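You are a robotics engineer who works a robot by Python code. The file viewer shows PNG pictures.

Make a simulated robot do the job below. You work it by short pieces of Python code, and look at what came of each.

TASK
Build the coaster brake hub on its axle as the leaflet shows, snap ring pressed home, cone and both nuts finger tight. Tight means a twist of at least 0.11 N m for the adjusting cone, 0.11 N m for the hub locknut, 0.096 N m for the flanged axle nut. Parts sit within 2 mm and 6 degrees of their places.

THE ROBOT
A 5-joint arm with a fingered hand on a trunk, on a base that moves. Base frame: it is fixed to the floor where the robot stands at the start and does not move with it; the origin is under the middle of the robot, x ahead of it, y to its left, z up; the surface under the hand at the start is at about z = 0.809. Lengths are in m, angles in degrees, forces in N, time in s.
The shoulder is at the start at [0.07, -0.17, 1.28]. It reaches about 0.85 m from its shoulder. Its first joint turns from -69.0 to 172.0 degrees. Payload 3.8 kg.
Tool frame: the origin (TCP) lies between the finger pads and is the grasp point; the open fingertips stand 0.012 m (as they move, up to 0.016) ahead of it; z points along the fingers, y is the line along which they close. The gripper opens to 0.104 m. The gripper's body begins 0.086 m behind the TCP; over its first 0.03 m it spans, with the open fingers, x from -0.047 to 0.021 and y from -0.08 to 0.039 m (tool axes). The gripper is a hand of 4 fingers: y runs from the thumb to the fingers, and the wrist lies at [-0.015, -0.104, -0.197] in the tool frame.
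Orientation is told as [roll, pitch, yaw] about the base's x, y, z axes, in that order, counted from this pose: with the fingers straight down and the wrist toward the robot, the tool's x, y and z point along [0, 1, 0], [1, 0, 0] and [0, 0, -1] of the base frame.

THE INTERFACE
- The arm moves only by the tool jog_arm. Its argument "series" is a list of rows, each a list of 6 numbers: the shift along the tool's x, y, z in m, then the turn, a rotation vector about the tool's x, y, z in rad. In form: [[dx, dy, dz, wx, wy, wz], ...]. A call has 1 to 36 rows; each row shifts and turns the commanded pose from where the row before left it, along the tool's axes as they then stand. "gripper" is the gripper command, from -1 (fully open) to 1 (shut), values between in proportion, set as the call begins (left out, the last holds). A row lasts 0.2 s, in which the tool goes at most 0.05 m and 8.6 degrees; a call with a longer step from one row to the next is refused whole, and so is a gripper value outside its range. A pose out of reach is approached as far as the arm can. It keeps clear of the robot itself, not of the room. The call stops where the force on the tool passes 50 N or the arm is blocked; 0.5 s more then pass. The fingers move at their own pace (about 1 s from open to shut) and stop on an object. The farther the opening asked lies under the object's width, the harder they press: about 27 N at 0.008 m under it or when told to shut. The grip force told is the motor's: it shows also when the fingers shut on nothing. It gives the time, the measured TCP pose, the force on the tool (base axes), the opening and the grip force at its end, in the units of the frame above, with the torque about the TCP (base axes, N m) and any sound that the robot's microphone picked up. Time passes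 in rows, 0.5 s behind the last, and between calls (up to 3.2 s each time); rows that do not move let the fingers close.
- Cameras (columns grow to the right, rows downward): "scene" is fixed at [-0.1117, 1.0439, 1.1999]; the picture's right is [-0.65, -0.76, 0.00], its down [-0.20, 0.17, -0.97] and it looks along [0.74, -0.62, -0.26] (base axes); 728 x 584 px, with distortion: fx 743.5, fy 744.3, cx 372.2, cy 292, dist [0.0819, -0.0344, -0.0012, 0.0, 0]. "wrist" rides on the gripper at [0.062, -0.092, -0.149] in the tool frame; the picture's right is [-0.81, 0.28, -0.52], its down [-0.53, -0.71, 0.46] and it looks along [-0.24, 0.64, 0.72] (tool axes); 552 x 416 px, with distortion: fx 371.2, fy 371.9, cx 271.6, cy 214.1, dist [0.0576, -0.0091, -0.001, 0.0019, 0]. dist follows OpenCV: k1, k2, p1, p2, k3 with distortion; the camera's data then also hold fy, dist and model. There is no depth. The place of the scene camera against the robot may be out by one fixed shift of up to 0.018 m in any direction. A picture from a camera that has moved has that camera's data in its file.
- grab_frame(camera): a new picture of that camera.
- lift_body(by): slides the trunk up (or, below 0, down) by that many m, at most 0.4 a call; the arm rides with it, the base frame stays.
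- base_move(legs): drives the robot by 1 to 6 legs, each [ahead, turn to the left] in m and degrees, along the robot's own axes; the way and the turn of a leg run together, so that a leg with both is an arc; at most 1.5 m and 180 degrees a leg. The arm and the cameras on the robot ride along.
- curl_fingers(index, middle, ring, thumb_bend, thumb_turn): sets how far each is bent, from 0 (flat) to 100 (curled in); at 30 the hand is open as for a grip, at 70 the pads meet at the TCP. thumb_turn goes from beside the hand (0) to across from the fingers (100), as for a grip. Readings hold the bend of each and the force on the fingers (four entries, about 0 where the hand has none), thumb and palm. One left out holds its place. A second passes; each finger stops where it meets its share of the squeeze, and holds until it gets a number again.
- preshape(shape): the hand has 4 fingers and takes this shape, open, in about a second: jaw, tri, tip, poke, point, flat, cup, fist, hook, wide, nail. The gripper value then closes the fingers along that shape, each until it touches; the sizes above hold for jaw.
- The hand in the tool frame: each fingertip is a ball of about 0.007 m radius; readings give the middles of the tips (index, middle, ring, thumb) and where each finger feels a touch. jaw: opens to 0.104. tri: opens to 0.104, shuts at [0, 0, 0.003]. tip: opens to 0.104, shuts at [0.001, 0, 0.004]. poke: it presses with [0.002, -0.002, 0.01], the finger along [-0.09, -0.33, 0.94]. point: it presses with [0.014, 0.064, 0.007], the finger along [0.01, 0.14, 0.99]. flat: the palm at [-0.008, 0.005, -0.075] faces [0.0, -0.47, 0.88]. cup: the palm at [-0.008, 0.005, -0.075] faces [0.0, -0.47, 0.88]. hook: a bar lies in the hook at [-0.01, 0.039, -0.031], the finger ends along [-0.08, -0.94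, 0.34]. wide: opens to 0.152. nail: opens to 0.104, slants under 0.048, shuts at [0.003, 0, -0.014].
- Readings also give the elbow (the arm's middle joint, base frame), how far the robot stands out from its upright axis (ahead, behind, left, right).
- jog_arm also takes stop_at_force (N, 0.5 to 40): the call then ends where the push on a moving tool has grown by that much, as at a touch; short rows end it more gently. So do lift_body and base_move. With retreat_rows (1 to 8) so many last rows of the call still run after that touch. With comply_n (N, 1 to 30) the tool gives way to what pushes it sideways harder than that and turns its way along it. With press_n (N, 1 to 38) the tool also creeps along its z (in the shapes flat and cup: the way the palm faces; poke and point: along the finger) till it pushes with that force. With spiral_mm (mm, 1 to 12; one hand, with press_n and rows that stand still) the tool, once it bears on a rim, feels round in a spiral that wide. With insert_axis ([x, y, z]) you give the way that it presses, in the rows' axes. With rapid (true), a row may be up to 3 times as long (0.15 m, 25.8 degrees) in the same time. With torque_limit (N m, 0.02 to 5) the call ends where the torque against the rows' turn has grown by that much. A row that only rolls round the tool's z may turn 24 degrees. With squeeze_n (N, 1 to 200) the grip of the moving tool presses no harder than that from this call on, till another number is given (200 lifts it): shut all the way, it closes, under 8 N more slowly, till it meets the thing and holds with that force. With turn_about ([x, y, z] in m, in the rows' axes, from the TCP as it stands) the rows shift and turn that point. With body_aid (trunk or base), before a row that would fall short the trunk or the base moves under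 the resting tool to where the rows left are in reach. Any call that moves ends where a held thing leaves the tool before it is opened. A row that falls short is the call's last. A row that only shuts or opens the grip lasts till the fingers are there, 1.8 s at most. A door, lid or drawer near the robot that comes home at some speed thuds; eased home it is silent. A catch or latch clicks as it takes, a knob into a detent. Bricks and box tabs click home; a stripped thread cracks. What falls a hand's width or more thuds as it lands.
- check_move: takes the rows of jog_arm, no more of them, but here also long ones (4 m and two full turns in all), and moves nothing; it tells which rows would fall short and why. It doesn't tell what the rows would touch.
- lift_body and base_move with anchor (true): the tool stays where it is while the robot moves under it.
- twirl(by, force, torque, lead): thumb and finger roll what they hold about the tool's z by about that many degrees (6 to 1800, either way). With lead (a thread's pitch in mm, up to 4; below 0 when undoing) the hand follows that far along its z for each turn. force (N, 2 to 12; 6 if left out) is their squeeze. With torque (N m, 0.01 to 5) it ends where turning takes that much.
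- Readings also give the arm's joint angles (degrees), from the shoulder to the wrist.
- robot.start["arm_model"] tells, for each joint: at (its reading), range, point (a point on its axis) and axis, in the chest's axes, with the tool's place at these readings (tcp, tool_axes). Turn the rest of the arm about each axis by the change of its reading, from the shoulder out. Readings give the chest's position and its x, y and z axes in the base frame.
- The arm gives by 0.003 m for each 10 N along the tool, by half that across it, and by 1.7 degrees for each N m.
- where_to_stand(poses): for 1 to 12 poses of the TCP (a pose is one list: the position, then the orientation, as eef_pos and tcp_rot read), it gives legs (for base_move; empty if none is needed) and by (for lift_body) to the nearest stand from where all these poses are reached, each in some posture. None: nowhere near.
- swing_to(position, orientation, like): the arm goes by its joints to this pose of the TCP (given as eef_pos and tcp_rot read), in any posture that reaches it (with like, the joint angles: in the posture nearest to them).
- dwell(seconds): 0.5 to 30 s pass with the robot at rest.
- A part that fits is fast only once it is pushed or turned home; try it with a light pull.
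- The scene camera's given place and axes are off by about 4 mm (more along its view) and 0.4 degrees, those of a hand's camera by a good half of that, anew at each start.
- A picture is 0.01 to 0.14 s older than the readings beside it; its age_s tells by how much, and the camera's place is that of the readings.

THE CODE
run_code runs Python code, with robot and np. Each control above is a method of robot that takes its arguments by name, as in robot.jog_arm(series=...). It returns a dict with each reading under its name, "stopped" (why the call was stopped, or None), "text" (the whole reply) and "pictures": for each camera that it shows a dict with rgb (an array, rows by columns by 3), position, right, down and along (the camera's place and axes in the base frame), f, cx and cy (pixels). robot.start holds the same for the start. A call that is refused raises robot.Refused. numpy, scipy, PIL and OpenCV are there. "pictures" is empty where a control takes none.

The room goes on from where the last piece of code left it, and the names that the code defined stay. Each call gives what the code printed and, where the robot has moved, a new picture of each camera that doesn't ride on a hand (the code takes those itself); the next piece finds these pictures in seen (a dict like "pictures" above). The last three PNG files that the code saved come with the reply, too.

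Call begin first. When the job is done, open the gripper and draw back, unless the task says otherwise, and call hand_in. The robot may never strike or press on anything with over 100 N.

Request:
begin()

```text
The code runs in /workdir/runs/start0.
time: 0.0
eef_pos: [0.6348, -0.1573, 1.1538]
tcp_rot: [-0.1, 0.0, -0.1]
ft_force: [-0.1, 0.5, 0.0]
ft_torque: [-0.02, 0.01, 0.0]
opening: 0.1038
grip_force: 0.1
shape: jaw
bend: [30.0, 30.0, 30.0, 30.0, 97.0]
finger forces: [0.0, 0.1, 0.0, 0.0, 0.0, 0.0]
fingertips: [[0.0063, 0.0579, 0.003], [-0.0113, 0.0587, 0.0046], [-0.0273, 0.059, 0.0003], [-0.0004, -0.0587, 0.0025]]
joint angles: [56.2, 0.2, 0.0, 95.2, 0.0, -114.4, -0.1]
elbow: [0.3682, -0.1702, 1.1134]
trunk travel left (down, up): [-0.732, 0.208]
robot x, y, heading: [0.0033, -0.0011, -0.1]
stands out: [0.711, 0.272, 0.309, 0.309]
chest position: [0.0006, -0.0016, 1.279]
chest axes: [[1.0, 0.0, -0.0001], [0.0, 1.0, 0.0001], [0.0001, -0.0001, 1.0]]
at 0 s; pictures: scene
```

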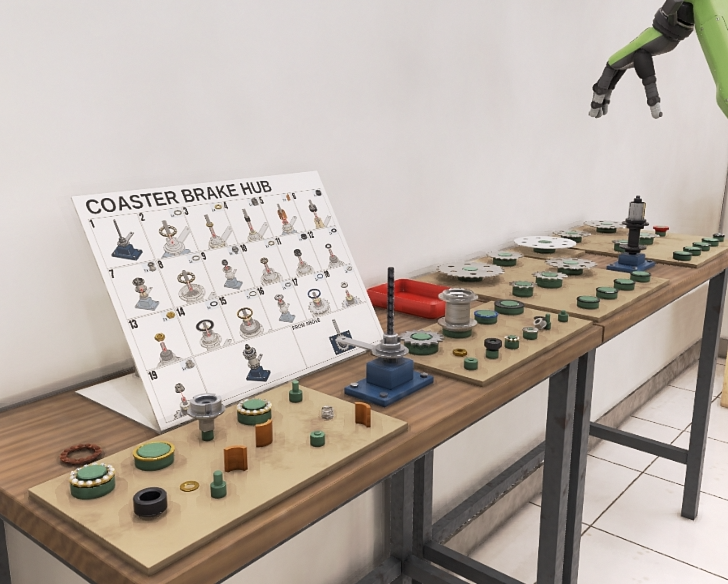

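```python
import numpy as np, cv2
from PIL import Image
s=robot.start
for k,v in s.items():
    if k!='pictures': print(k, v)
for k,p in s['pictures'].items():
    print(k,{a:b for a,b in p.items() if a!='rgb'})
r=robot.grab_frame(camera='wrist')
print(r.keys())
p=r['pictures']['wrist']
print({a:b for a,b in p.items() if a!='rgb'})
Image.fromarray(p['rgb']).save('w.png')
im=Image.fromarray(s['pictures']['scene']['rgb'])
im.crop((60,160,400,440)).resize((1360,1120),Image.LANCZOS).save('leaf.png')
import os; print(os.listdir('.'))
```

```text
stopped None
text time: 0.0
eef_pos: [0.6348, -0.1573, 1.1538]
tcp_rot: [-0.1, 0.0, -0.1]
ft_force: [-0.1, 0.5, 0.0]
ft_torque: [-0.02, 0.01, 0.0]
opening: 0.1038
grip_force: 0.1
shape: jaw
bend: [30.0, 30.0, 30.0, 30.0, 97.0]
finger forces: [0.0, 0.1, 0.0, 0.0, 0.0, 0.0]
fingertips: [[0.0063, 0.0579, 0.003], [-0.0113, 0.0587, 0.0046], [-0.0273, 0.059, 0.0003], [-0.0004, -0.0587, 0.0025]]
joint angles: [56.2, 0.2, 0.0, 95.2, 0.0, -114.4, -0.1]
elbow: [0.3682, -0.1702, 1.1134]
trunk travel left (down, up): [-0.732, 0.208]
robot x, y, heading: [0.0033, -0.0011, -0.1]
stands out: [0.711, 0.272, 0.309, 0.309]
chest position: [0.0006, -0.0016, 1.279]
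chest axes: [[1.0, 0.0, -0.0001], [0.0, 1.0, 0.0001], [0.0001, -0.0001, 1.0]]
time 0.0
eef_pos [0.6348, -0.1573, 1.1538]
tcp_rot [-0.1, 0.0, -0.1]
ft_force [-0.1, 0.5, 0.0]
ft_torque [-0.02, 0.01, 0.0]
opening 0.1038
grip_force 0.1
shape jaw
bend [30.0, 30.0, 30.0, 30.0, 97.0]
finger forces [0.0, 0.1, 0.0, 0.0, 0.0, 0.0]
fingertips [[0.0063, 0.0579, 0.003], [-0.0113, 0.0587, 0.0046], [-0.0273, 0.059, 0.0003], [-0.0004, -0.0587, 0.0025]]
joint angles [56.2, 0.2, 0.0, 95.2, 0.0, -114.4, -0.1]
elbow [0.3682, -0.1702, 1.1134]
trunk travel left (down, up) [-0.732, 0.208]
robot x, y, heading [0.0033, -0.0011, -0.1]
stands out [0.711, 0.272, 0.309, 0.309]
chest position [0.0006, -0.0016, 1.279]
chest axes [[1.0, 0.0, -0.0001], [0.0, 1.0, 0.0001], [0.0001, -0.0001, 1.0]]
arm_model {'at': [56.24, 0.18, 0.0, 95.16, 0.0, -114.4, -0.06], 'range': [[-66.0, 170.0], [-23.0, 147.0], [0.0, 0.0], [2.0, 144.0], [0.0, 0.0], [-115.0, 115.0], [-172.0, 172.0]], 'point': [[0.0699, -0.1003, 0.0001], [0.0699, -0.1694, 0.0001], [0.1546, -0.1698, -0.0565], [0.3687, -0.1705, -0.1639], [0.4381, -0.1706, -0.0985], [0.5304, -0.1705, 0.0708], [0.5635, -0.1707, 0.0269]], 'axis': [[0.0, -1.0, 0.0001], [-0.5556, -0.0001, -0.8314], [0.0, 0.0, 0.0], [-0.0026, -1.0, 0.0019], [0.0, 0.0, 0.0], [-0.0026, -1.0, 0.0019], [0.6019, -0.0031, -0.7985]], 'slides': [False, False, False, False, False, False, False], 'tcp': [0.6349, -0.1562, -0.1265], 'tool_axes': [[0.0017, 1.0, -0.0026], [1.0, -0.0017, 0.0001], [0.0001, -0.0026, -1.0]]}
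scene {'position': array([-0.1117,  1.0439,  1.1999]), 'right': array([-0.6464, -0.763 ,  0.    ]), 'down': array([-0.1987,  0.1683, -0.9655]), 'along': array([ 0.7366, -0.6241, -0.2604]), 'f': 743.5, 'cx': 372.2, 'cy': 292.0, 'fy': 744.3, 'dist': array([ 0.0819, -0.0344, -0.0012,  0.    ,  0.    ]), 'model': 'radial', 'age_s': 0.032}
wrist {'position': array([ 0.5426, -0.094 ,  1.3014]), 'right': array([ 0.2731, -0.8098,  0.5194]), 'down': array([-0.714 , -0.5325, -0.4546]), 'along': array([ 0.6446, -0.2466, -0.7236]), 'f': 371.2, 'cx': 271.6, 'cy': 214.1, 'fy': 371.9, 'dist': array([ 0.0576, -0.0091, -0.001 ,  0.0019,  0.    ]), 'model': 'radial', 'age_s': 0.041}
dict_keys(['stopped', 'text', 'taken', 'pictures'])
{'position': array([ 0.5426, -0.094 ,  1.3014]), 'right': array([ 0.2731, -0.8098,  0.5194]), 'down': array([-0.714 , -0.5325, -0.4546]), 'along': array([ 0.6446, -0.2466, -0.7236]), 'f': 371.2, 'cx': 271.6, 'cy': 214.1, 'fy': 371.9, 'dist': array([ 0.0576, -0.0091, -0.001 ,  0.0019,  0.    ]), 'model': 'radial', 'age_s': 0.041}
['now.json', '.link', 'leaf.png', '.new', '.mark', 'w.png', '.shown', 'printed.txt', 'pics']
at 0 s; pictures: w.png, leaf.png
```

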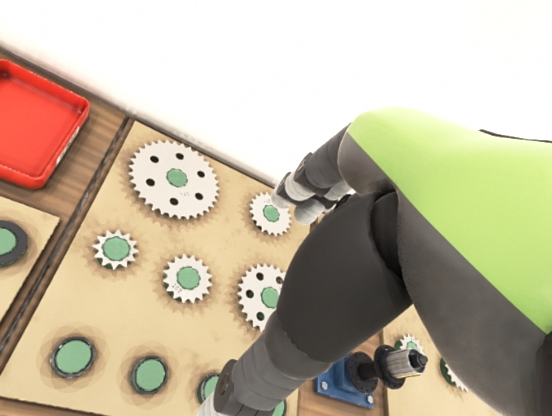

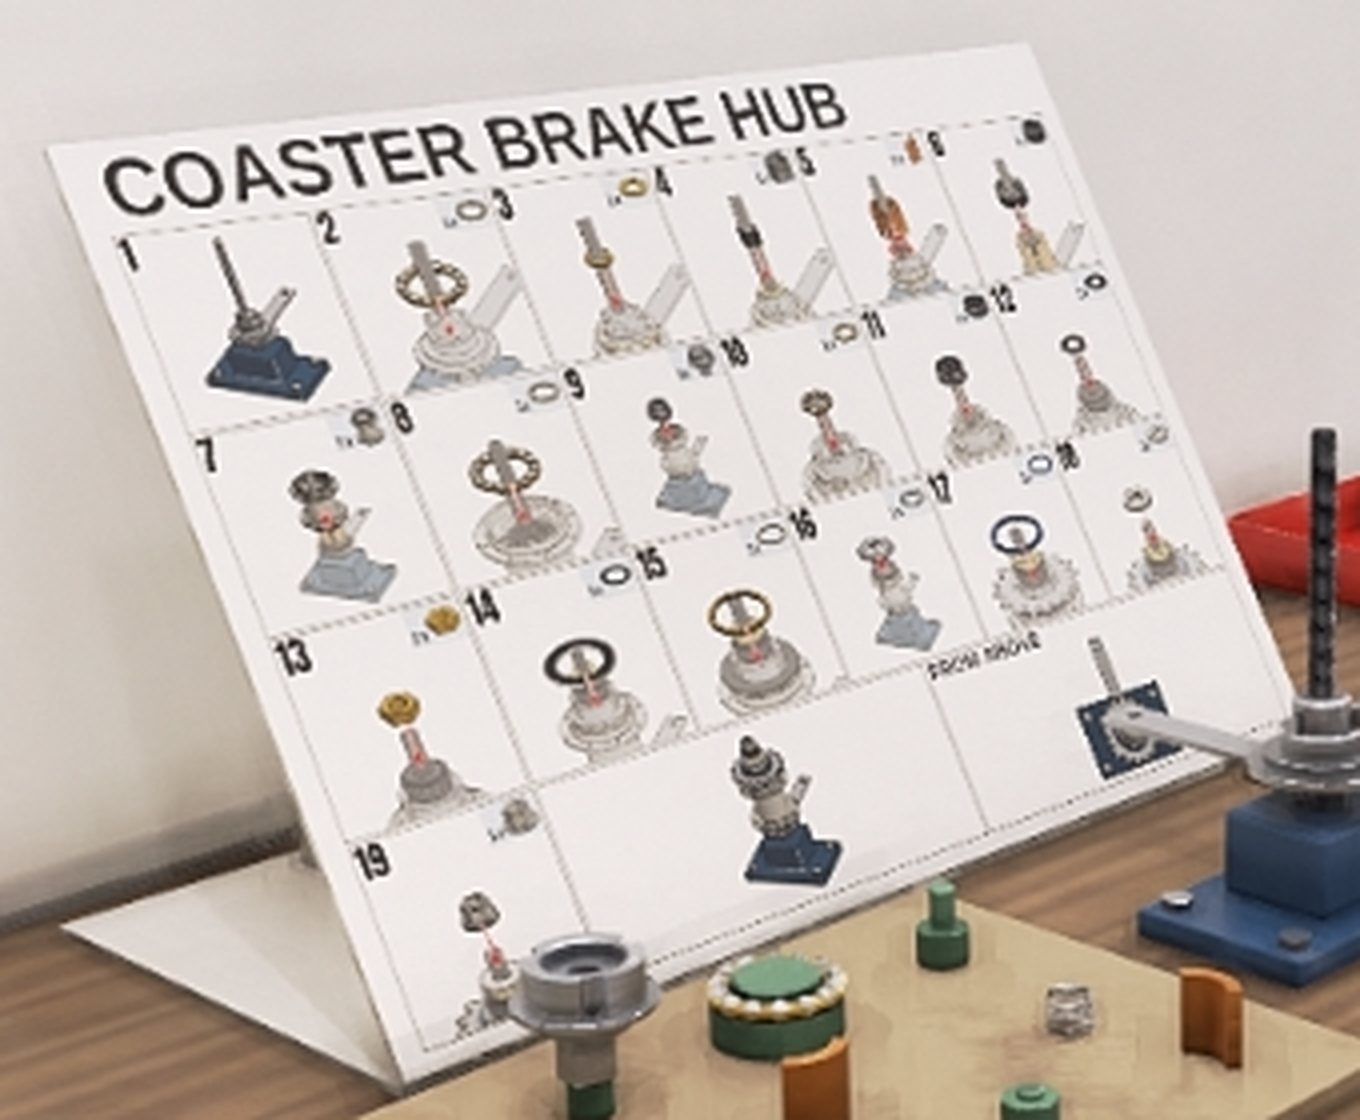

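```python
lib = r'''
import numpy as np, cv2
from PIL import Image, ImageDraw
from scipy.spatial.transform import Rotation as Rot
R0=np.array([[0,1,0],[1,0,0],[0,0,-1.]]).T
def Rof(rpy):
    return Rot.from_euler('xyz',rpy,degrees=True).as_matrix()@R0
def rpyof(R):
    return Rot.from_matrix(R@R0.T).as_euler('xyz',degrees=True)
def Kof(p): return np.array([[p['f'],0,p['cx']],[0,p.get('fy',p['f']),p['cy']],[0,0,1.]])
def Rc(p): return np.array([p['right'],p['down'],p['along']]).T
def ray(p,u,v):
    x=cv2.undistortPoints(np.array([[[u,v]]],float),Kof(p),np.array(p['dist'],float))[0,0]
    d=Rc(p)@np.array([x[0],x[1],1.]); return np.array(p['position']),d/np.linalg.norm(d)
def onz(p,u,v,z):
    o,d=ray(p,u,v); return o+d*(z-o[2])/d[2]
def proj(p,X):
    X=np.atleast_2d(np.array(X,float))
    c=(X-np.array(p['position']))@Rc(p)
    uv,_=cv2.projectPoints(c.reshape(-1,1,3),np.zeros(3),np.zeros(3),Kof(p),np.array(p['dist'],float))
    return uv.reshape(-1,2)
def tri(rays):
    A=np.zeros((3,3));b=np.zeros(3)
    for o,d in rays:
        M=np.eye(3)-np.outer(d,d);A+=M;b+=M@o
    X=np.linalg.solve(A,b)
    return X,[float(np.linalg.norm(np.cross(X-o,d))) for o,d in rays]
def crop(p,box,k=4,name='c.png',grid=0):
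    rgb=p['rgb'] if isinstance(p,dict) else p
    im=Image.fromarray(rgb).crop(box); im=im.resize((int(im.width*k),int(im.height*k)),Image.BICUBIC)
    if grid:
        d=ImageDraw.Draw(im)
        for u in range((box[0]//grid+1)*grid,box[2],grid):
            d.line([((u+.5-box[0])*k,0),((u+.5-box[0])*k,8)],fill=(255,0,0)); d.text(((u+.5-box[0])*k+2,8),str(u),fill=(255,0,0))
        for v in range((box[1]//grid+1)*grid,box[3],grid):
            d.line([(0,(v+.5-box[1])*k),(8,(v+.5-box[1])*k)],fill=(255,0,0)); d.text((10,(v+.5-box[1])*k-5),str(v),fill=(255,0,0))
    if name: im.save(name)
    return im
'''
open('lib.py','w').write(lib); exec(lib)
S=s['pictures']['scene']
for n,(u,v) in dict(base_fr=(386,404),base_l=(345,392),base_r=(433,381),matL1=(148,574),matL2=(29,492),matL3=(408,426),matL4=(293,381),matR1=(481,386),matR2=(596,322),leaf1=(160,433),leaf2=(385,350),edge1=(170,584),edge2=(600,330),edge3=(728,255)).items():
    print(n,onz(S,u,v,0.809).round(3))
crop(S,(20,360,420,584),3.5,'a.png',20)
crop(S,(330,255,620,415),5,'b.png',20)
```

```text
base_fr [0.558 0.453 0.809]
base_l [0.624 0.469 0.809]
base_r [0.575 0.351 0.809]
matL1 [0.426 0.833 0.809]
matL2 [0.629 0.866 0.809]
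matL3 [0.492 0.476 0.809]
matL4 [0.702 0.5   0.809]
matR1 [0.52  0.313 0.809]
matR2 [ 0.588 -0.061  0.809]
leaf1 [0.669 0.711 0.809]
leaf2 [0.715 0.317 0.809]
edge1 [0.402 0.825 0.809]
edge2 [ 0.558 -0.027  0.809]
edge3 [ 0.698 -0.772  0.809]
at 0 s; pictures: a.png, b.png
```

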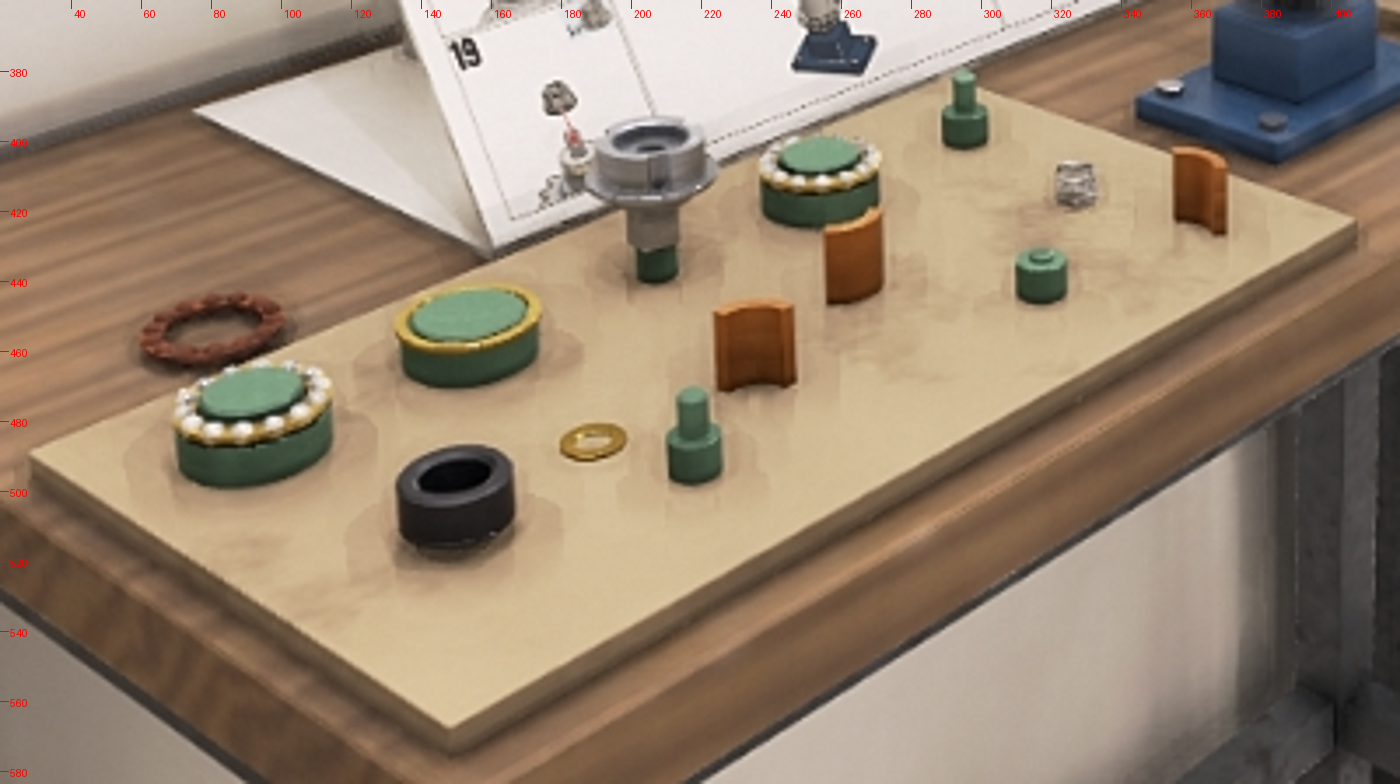

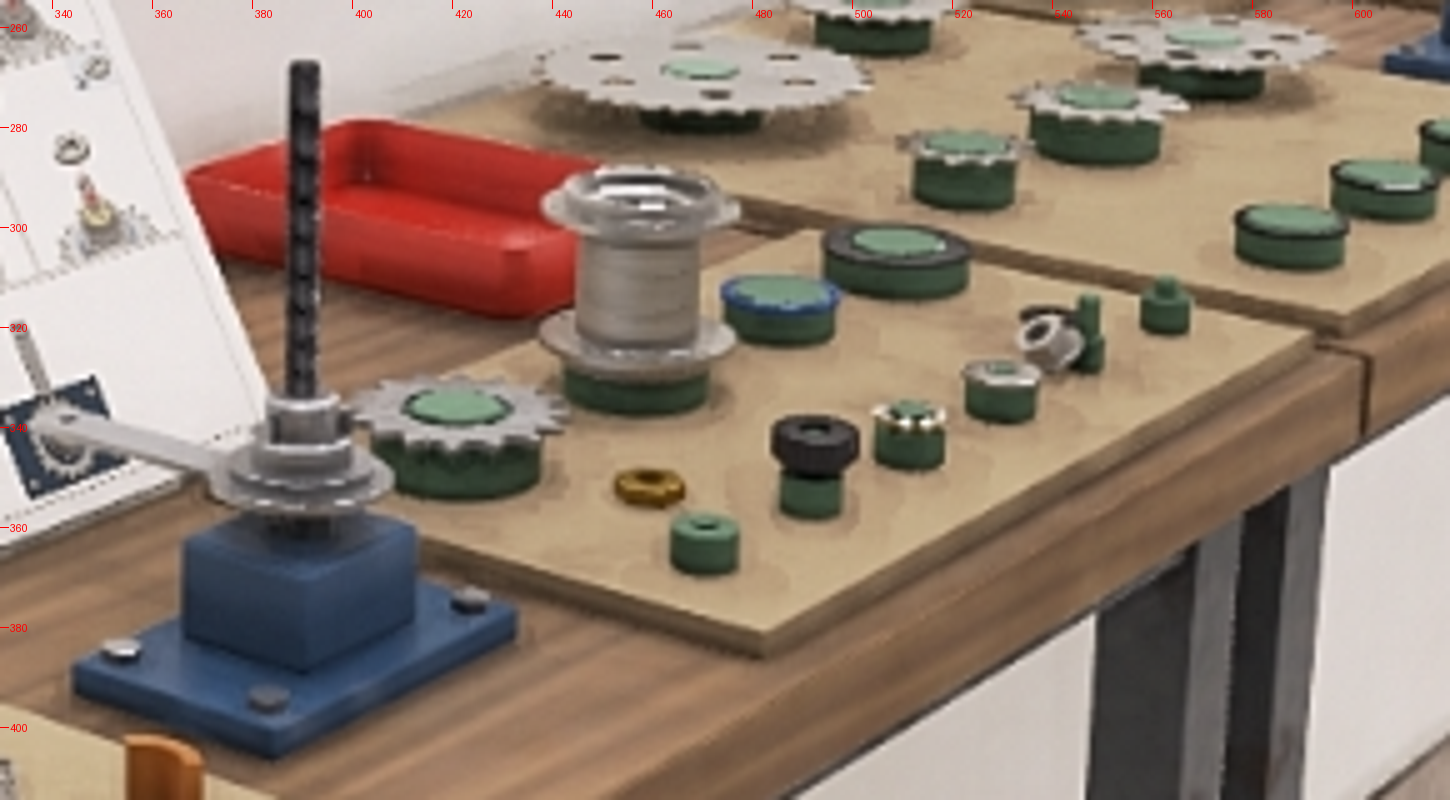

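```python
lib2=r'''
from scipy.optimize import least_squares
AM=robot.start['arm_model']
JI=[0,1,3,5,6]
LO=np.array([AM['range'][i][0] for i in JI]);HI=np.array([AM['range'][i][1] for i in JI])
def fk_chest(q):
    p=np.array(AM['tcp'],float);R=np.array(AM['tool_axes'],float).T
    for k in range(4,-1,-1):
        i=JI[k];a=np.array(AM['axis'][i],float);a/=np.linalg.norm(a);c=np.array(AM['point'][i])
        Q=Rot.from_rotvec(a*np.radians(q[k]-AM['at'][i])).as_matrix()
        p=c+Q@(p-c);R=Q@R
    return p,R
def ik_down(pc,q0=(40,0,70,-70,0),zdir=(0,0,-1)):
    def f(q):
        p,R=fk_chest(q);return np.r_[(p-pc)*10,(R[:,2]-np.array(zdir))]
    s=least_squares(f,np.clip(q0,LO+1e-3,HI-1e-3),bounds=(LO,HI),x_scale=57)
    p,R=fk_chest(s.x)
    return s.x,np.linalg.norm(s.fun),R
'''
open('lib2.py','w').write(lib2); exec(lib2)
for z in (-0.15,-0.25,-0.35,-0.45):
  print('z',z)
  for x in (0.45,0.55,0.65,0.72):
    out=[]
    for y in (-0.5,-0.4,-0.3,-0.2,-0.157,-0.1,-0.05,0,0.05):
        q,e,R=ik_down(np.array([x,y,z]))
        out.append('%6.1f%s'%(rpyof(R)[2],' ' if e<2e-3 else '!'))
    q,e,R=ik_down(np.array([x,-0.157,z]))
    print(x,' '.join(out),q.round(0))
print(robot.where_to_stand(poses=[[0.59,0.41,0.9,0,0,10.5],[0.59,0.41,1.05,0,0,10.5]]))
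```

```text
z -0.15
0.45  -65.1!  -47.4!  -28.1!   -7.6!    0.8!   11.6!   20.6!   13.6!    7.6! [  26.    0.  144. -115.   -1.]
0.55  -67.3!  -46.1!  -27.3!   -8.6!   -0.4!   10.5!   20.2!   30.1!   27.8! [  39.    0.  125. -115.    0.]
0.65  -47.8   -38.6   -24.5    -7.9    -0.5     9.3    17.5    25.2    32.1  [  55.    0.   92. -109.    0.]
0.72  -29.0!  -29.4   -19.2    -6.2    -0.4     7.3    13.7    19.6    24.5  [ 64.   0.  69. -96.   0.]
z -0.25
0.45  -77.7!  -57.0!  -35.2!  -11.5!   -0.8!   13.4!   25.9!   27.1!   18.9! [  16.    0.  141. -115.    1.]
0.55  -72.0   -55.0   -33.4   -10.5    -0.6    12.5    23.9    35.0    37.3! [  31.    0.  117. -111.    1.]
0.65  -51.2   -40.6   -25.4    -8.1    -0.5     9.6    18.1    26.3    33.7  [ 43.   0.  92. -97.   0.]
0.72  -33.6   -31.7   -20.3    -6.6    -0.4     7.7    14.6    20.9    26.4  [ 53.   0.  69. -85.   0.]
z -0.35
0.45 -100.6!  -68.7   -37.9   -11.4    -0.6    13.7    26.9    38.5!   35.9! [  5.   0. 131. -99.   1.]
0.55  -69.5   -51.6   -30.7    -9.6    -0.5    11.4    21.9    32.3    40.2! [ 19.   0. 111. -93.   1.]
0.65  -50.1   -39.2   -24.2    -7.7    -0.4     9.1    17.3    25.2    32.5  [ 34.   0.  85. -82.   0.]
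0.72  -36.0!  -31.0   -19.8    -6.4    -0.4     7.5    14.2    20.4    25.8  [ 47.   0.  61. -71.   0.]
z -0.45
0.45  -84.2   -54.7   -29.9    -9.0    -0.5    10.9    21.3    32.4    40.0! [ -4.   0. 118. -77.   1.]
0.55  -61.3   -44.6   -26.2    -8.1    -0.5     9.7    18.8    27.8    36.9  [ 12.   0.  99. -74.   1.]
0.65  -44.9   -35.5   -21.7    -6.9    -0.4     8.2    15.6    22.8    29.5  [ 29.   0.  72. -65.   0.]
0.72  -34.3!  -27.1!  -18.0    -5.8    -0.3     6.9    12.9    18.3    21.9! [ 45.   0.  43. -52.   0.]
{'stopped': None, 'text': 'legs: None\nby: None', 'legs': None, 'by': None, 'pictures': {}}
at 0 s; pictures: scene
```

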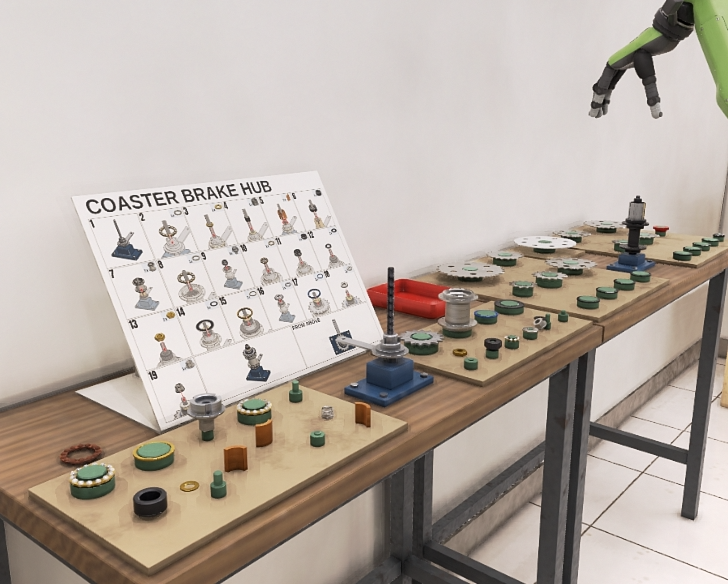

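```python
lib3=r'''
import json,time
ST={}
def upd(r,show=False):
    for k,v in r.items():
        if k not in('pictures',): ST[k]=v
    if r.get('stopped'): print('STOPPED:',r['stopped'])
    if show: print(r['text'])
    return r
def pos(): return np.array(ST['eef_pos'],float)
def rot(): return Rof(ST['tcp_rot'])
def chest():
    return np.array(ST['chest position'],float),np.array(ST['chest axes'],float).T
def qnow(): return np.array([ST['joint angles'][i] for i in JI])
def brief(t=''):
    print(t,'t',ST['time'],'p',ST['eef_pos'],'rpy',ST['tcp_rot'],'F',ST['ft_force'],'T',ST['ft_torque'],'op',ST['opening'],'g',ST['grip_force'],'q',qnow().tolist(),'base',ST['robot x, y, heading'],'cz',ST['chest position'][2])
PICS={}
def grab(cam='wrist',name=None):
    p=robot.grab_frame(camera=cam)['pictures'][cam]
    p=dict(p);p['tcp']=pos();p['R']=rot();p['tips']=ST.get('fingertips')
    if name: PICS[name]=p
    return p
def base(legs,**k):
    return upd(robot.base_move(legs=[[float(a),float(b)] for a,b in legs],**k))
def lift(by,**k):
    return upd(robot.lift_body(by=float(by),**k))
'''
open('lib3.py','w').write(lib3); exec(lib3)
upd(robot.start)
r=base([[0,78.6],[0.323,0],[0,-53]]);print(r['text'])
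p=grab(name='w1');Image.fromarray(p['rgb']).resize((1104,832),Image.BICUBIC).save('w.png')
```

```text
time: 8.2
eef_pos: [0.6925, 0.458, 1.1517]
tcp_rot: [-0.1, 0.0, 26.4]
ft_force: [-0.4, 0.4, -0.3]
ft_torque: [-0.02, 0.03, 0.01]
opening: 0.1038
grip_force: 0.0
shape: jaw
bend: [30.0, 30.0, 30.0, 30.0, 97.0]
finger forces: [0.1, 0.0, 0.1, 0.0, 0.0, 0.0]
fingertips: [[0.0063, 0.0579, 0.003], [-0.0113, 0.0587, 0.0046], [-0.0273, 0.059, 0.0003], [-0.0004, -0.0587, 0.0025]]
joint angles: [56.3, 0.2, 0.0, 95.1, 0.0, -114.5, 0.0]
elbow: [0.4625, 0.326, 1.1155]
trunk travel left (down, up): [-0.732, 0.208]
robot x, y, heading: [0.0545, 0.317, 26.6]
stands out: [0.711, 0.272, 0.309, 0.309]
chest position: [0.0556, 0.3159, 1.2796]
chest axes: [[0.8951, 0.4459, 0.0], [-0.4459, 0.8951, 0.0003], [0.0001, -0.0002, 1.0]]
at 8 s; pictures: scene, w.png
```

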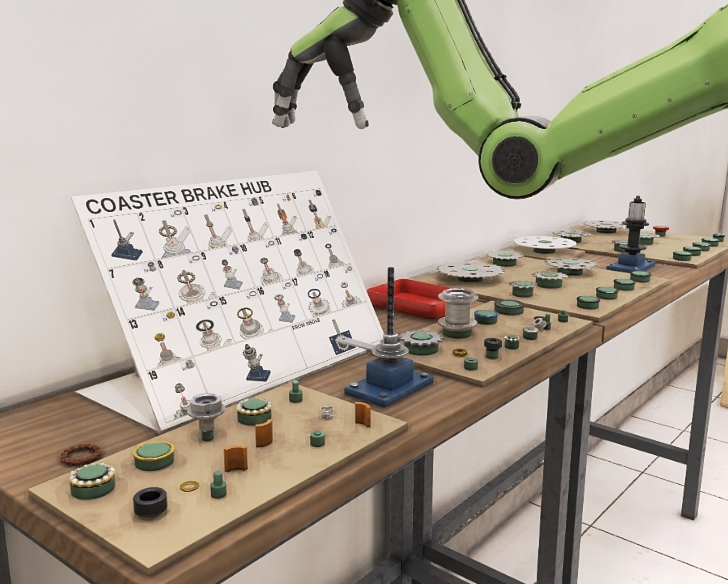

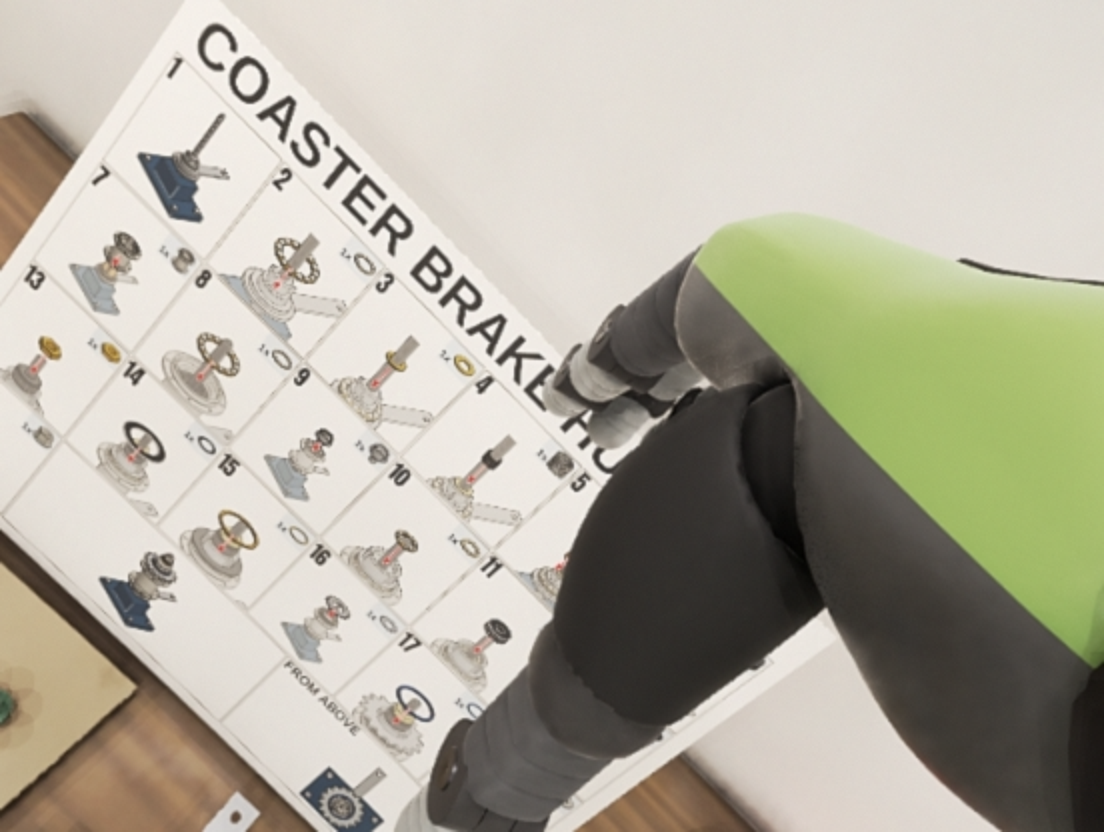

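```python
lib4=r'''
def fk_world(q,ch=None):
    c,A=ch or chest();p,R=fk_chest(q);return c+A@p,A@R
def plan_pose(P,zdir=(0,0,-1),q0=None,ch=None):
    c,A=ch or chest()
    q,e,R=ik_down(A.T@(np.array(P)-c),qnow() if q0 is None else q0,A.T@(np.array(zdir)/np.linalg.norm(zdir)))
    return q,e,A@R
def rows_from(poses,p0=None,R0_=None):
    p=pos() if p0 is None else p0;R=rot() if R0_ is None else R0_;rows=[]
    for P,Q in poses:
        rows.append([float(x) for x in np.r_[R.T@(P-p),Rot.from_matrix(R.T@Q).as_rotvec()]]);p,R=P,Q
    return rows
def jog(rows,**k):
    return upd(robot.jog_arm(series=[[float(x) for x in r] for r in rows],**k))
def path(P,zdir=(0,0,-1),step=0.02,astep=4.0):
    P=np.array(P,float);p0=pos();R=rot();z0=R[:,2];z1=np.array(zdir,float)/np.linalg.norm(zdir)
    q,e,R1=plan_pose(P,z1)
    if e>4e-3: raise Exception('unreachable %s %s'%(q.round(1),e))
    ang=np.degrees(Rot.from_matrix(R.T@R1).magnitude())
    n=int(max(1,np.ceil(np.linalg.norm(P-p0)/step),np.ceil(ang/astep)))
    poses=[];q=qnow()
    for i in range(1,n+1):
        t=i/n;Pi=p0+(P-p0)*t;zi=z0+(z1-z0)*t
        q,e,Ri=plan_pose(Pi,zi,q);poses.append((Pi,Ri))
    return poses
def go(P,zdir=(0,0,-1),step=0.02,**k):
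    rows=rows_from(path(P,zdir,step))
    for i in range(0,len(rows),36):
        r=jog(rows[i:i+36],**k)
        if r['stopped']: break
    return r
def show(p,name='w.png',k=2):
    Image.fromarray(p['rgb']).resize((int(p['rgb'].shape[1]*k),int(p['rgb'].shape[0]*k)),Image.BICUBIC).save(name)
'''
open('lib4.py','w').write(lib4); exec(lib4)
W=PICS['w1']
pts={'TL':((88.5,219.5),(88.5,25)),'c2':((138.5,213),(140,81)),'fromabove':((292,328),(144,328)),'final':((257,371),(66,300))}
for n,(a,b) in pts.items(): print(n,tri([ray(S,*a),ray(W,*b)]))
print(fk_world(qnow())[0],pos())
r=upd(robot.preshape(shape='fist'));print(r['text'])
p=grab();show(p)
```

```text
TL (array([0.78519644, 0.7270794 , 1.04887654]), [0.0007110196023488655, 0.00071101960234898])
c2 (array([0.79334261, 0.66205318, 1.04933802]), [0.0007052748295898235, 0.0007052748295895158])
fromabove (array([0.72853894, 0.48304382, 0.87685905]), [0.0017918028874782921, 0.001791802887478374])
final (array([0.69320922, 0.56132575, 0.84167323]), [0.00047835601791458766, 0.0004783560179147311])
[0.69346355 0.45900716 1.15319094] [0.6925 0.458  1.1517]
time: 9.8
eef_pos: [0.6924, 0.4583, 1.1518]
tcp_rot: [-0.1, 0.0, 26.4]
ft_force: [-0.3, -0.8, 0.0]
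ft_torque: [0.02, 0.01, 0.0]
opening: 0.0
grip_force: 0.0
shape: fist
bend: [99.0, 98.0, 98.0, 88.0, 65.0]
finger forces: [0.0, 0.0, 0.0, 0.1, 0.0, 0.1]
fingertips: [[0.0063, -0.0061, -0.0557], [-0.0083, -0.0068, -0.0539], [-0.0255, -0.0093, -0.0597], [0.0203, 0.0224, -0.0209]]
joint angles: [56.3, 0.2, 0.0, 95.1, 0.0, -114.4, 0.0]
elbow: [0.4625, 0.326, 1.1155]
trunk travel left (down, up): [-0.732, 0.208]
robot x, y, heading: [0.0545, 0.317, 26.6]
stands out: [0.678, 0.272, 0.309, 0.309]
chest position: [0.0556, 0.316, 1.2796]
chest axes: [[0.8949, 0.4462, 0.0], [-0.4462, 0.8949, 0.0001], [0.0001, -0.0001, 1.0]]
at 10 s; pictures: scene, w.png
```

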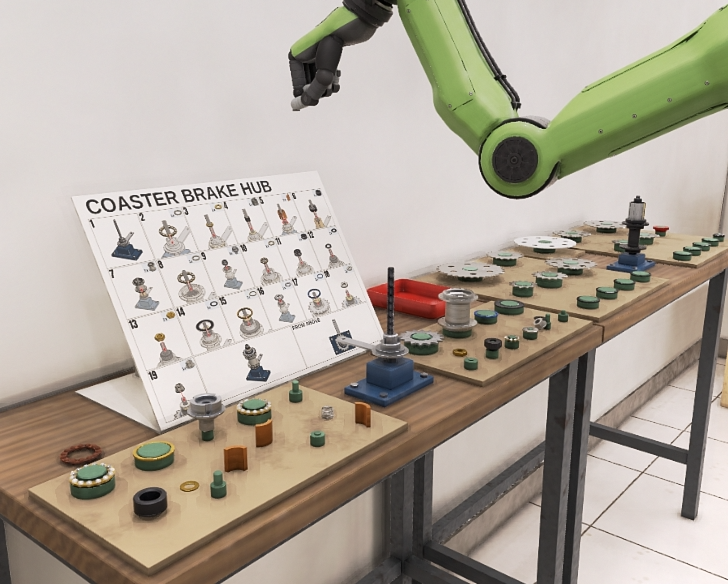

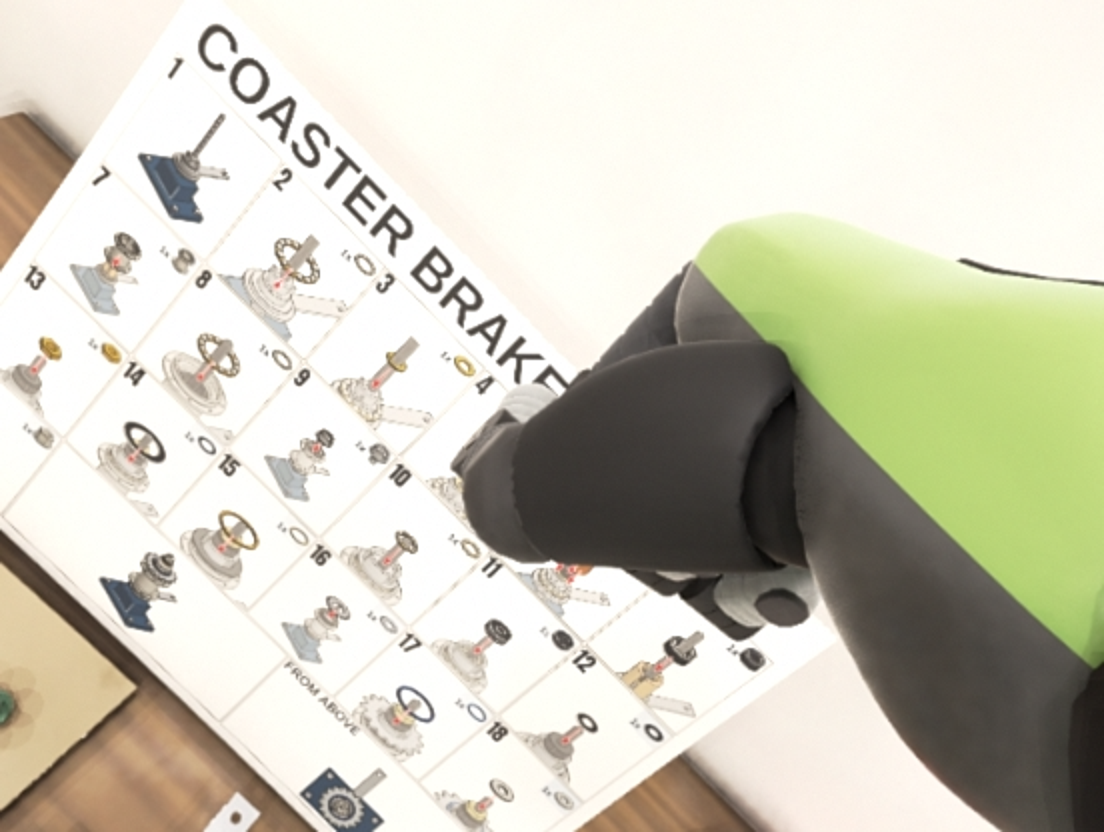

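```python
LP=np.array([0.7852,0.7271,1.0489]);u_=np.array([0.7933,0.6621,1.0489])-LP
A_=np.array([[0.7852,0.7271,1.0489],[0.7933,0.6621,1.0493],[0.7285,0.4830,0.8769],[0.6932,0.5613,0.8417]])
n_=np.linalg.svd(A_-A_.mean(0))[2][2]; n_*=np.sign(n_[2]); print(n_)
LU=np.cross([0,0,1],n_);LU/=np.linalg.norm(LU);LV=np.cross(LU,n_); print(LU,LV)
def ldist(P): return (np.array(P)-LP)@n_
def rect(p,u0,v0,u1,v1,res=5000,name='r.png'):
    us=np.arange(u0,u1,1/res);vs=np.arange(v0,v1,1/res);U,V=np.meshgrid(us,vs)
    X=LP+U[...,None]*LU+V[...,None]*LV
    uv=proj(p,X.reshape(-1,3)).reshape(U.shape+(2,)).astype(np.float32)
    im=cv2.remap(p['rgb'],uv[...,0],uv[...,1],cv2.INTER_CUBIC)
    if name: Image.fromarray(im).save(name)
    return im
T=np.array([0.734,0.479,1.05]);print(ldist(T))
ps=path(T);print(rpyof(ps[-1][1]))
r=go(T);brief()
p=grab(name='L1');show(p);rect(p,-0.01,-0.01,0.3,0.2,4500)
```

```text
[-0.85952943 -0.14704006  0.48947767]
[ 0.16862086 -0.98568099  0.        ] [-0.48246883 -0.08253615 -0.87201583]
0.08102697093055812
[9.63680444e-04 1.41878968e-03 2.61078922e+01]
 t 11.7 p [0.7357, 0.4769, 1.05] rpy [-0.2, 0.0, 26.3] F [-0.4, -0.2, -0.2] T [0.0, 0.04, -0.02] op 0.096 g 0.0 q [49.1, 0.3, 82.9, -95.1, -0.1] base [0.0545, 0.317, 26.6] cz 1.2796
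at 12 s; pictures: scene, w.png, r.png
```

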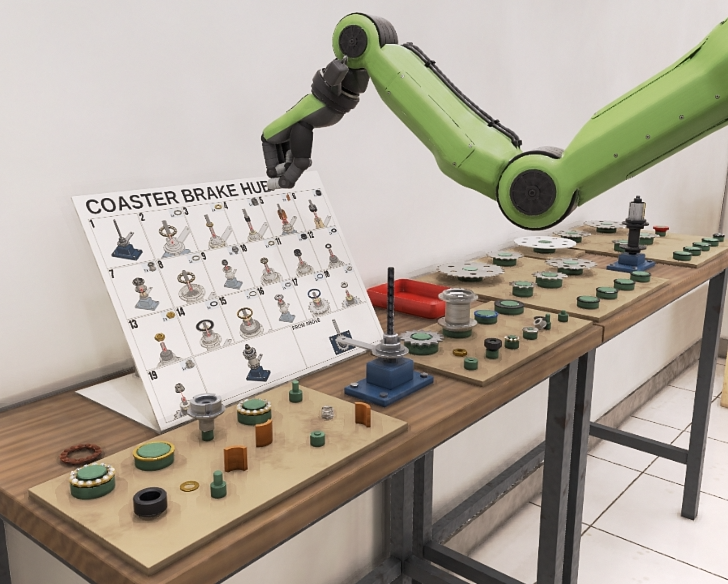

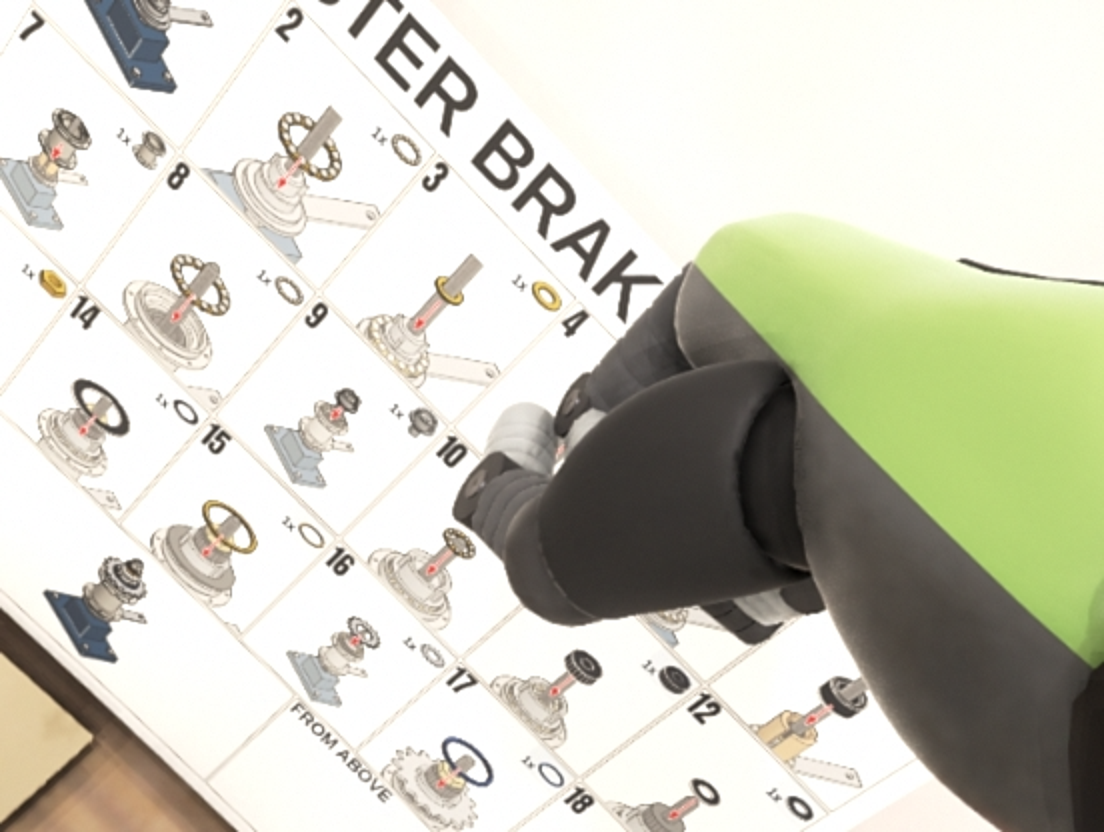

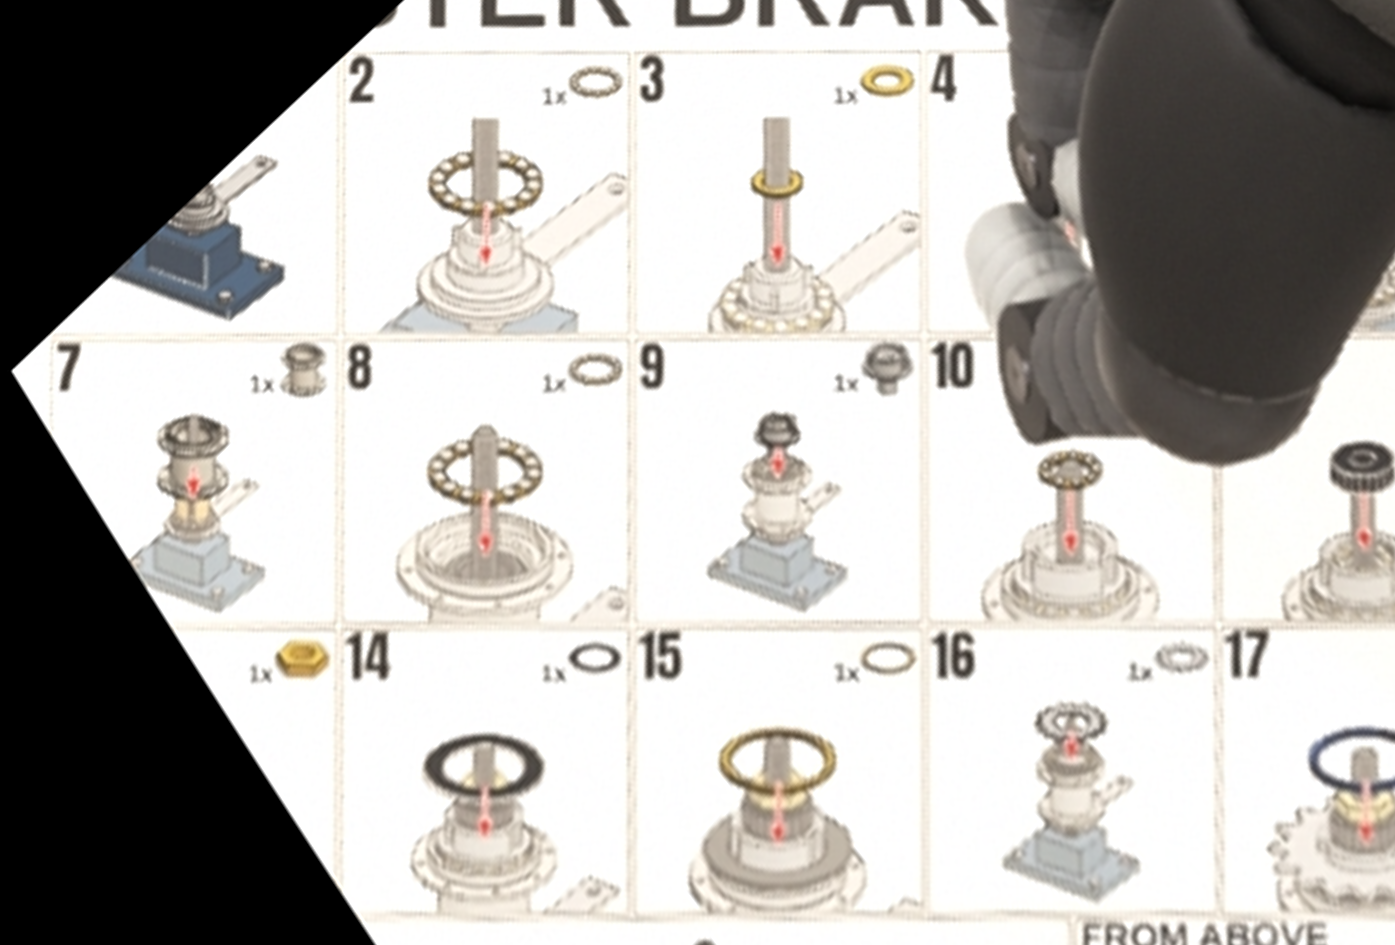

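```python
r=base([[0,-14]]);brief()
c,A=chest();T=c+A@np.array([0.715,-0.157,0]);T[2]=1.06;print(ldist(T))
r=go(T,gripper=1);brief()
p=grab(name='L2');show(p);rect(p,0.18,-0.005,0.395,0.2,6000)
```

```text
t 13.1 p [0.7546, 0.3054, 1.0506] rpy [-0.1, 0.0, 11.6] F [-0.2, 0.7, -0.4] T [-0.05, -0.01, -0.02] op 0.096 g 0.0 q [49.2, 0.3, 82.9, -95.1, 0.4] base [0.0562, 0.3154, 12.1] cz 1.2796
0.06410735153987332
 t 14.0 p [0.7899, 0.3132, 1.0606] rpy [0.1, 0.3, 11.7] F [0.0, 0.4, -0.3] T [-0.03, -0.02, 0.0] op 0.096 g 0.1 q [55.8, 0.2, 70.9, -89.9, 0.4] base [0.0562, 0.3154, 12.2] cz 1.2796
at 14 s; pictures: scene, w.png, r.png
```

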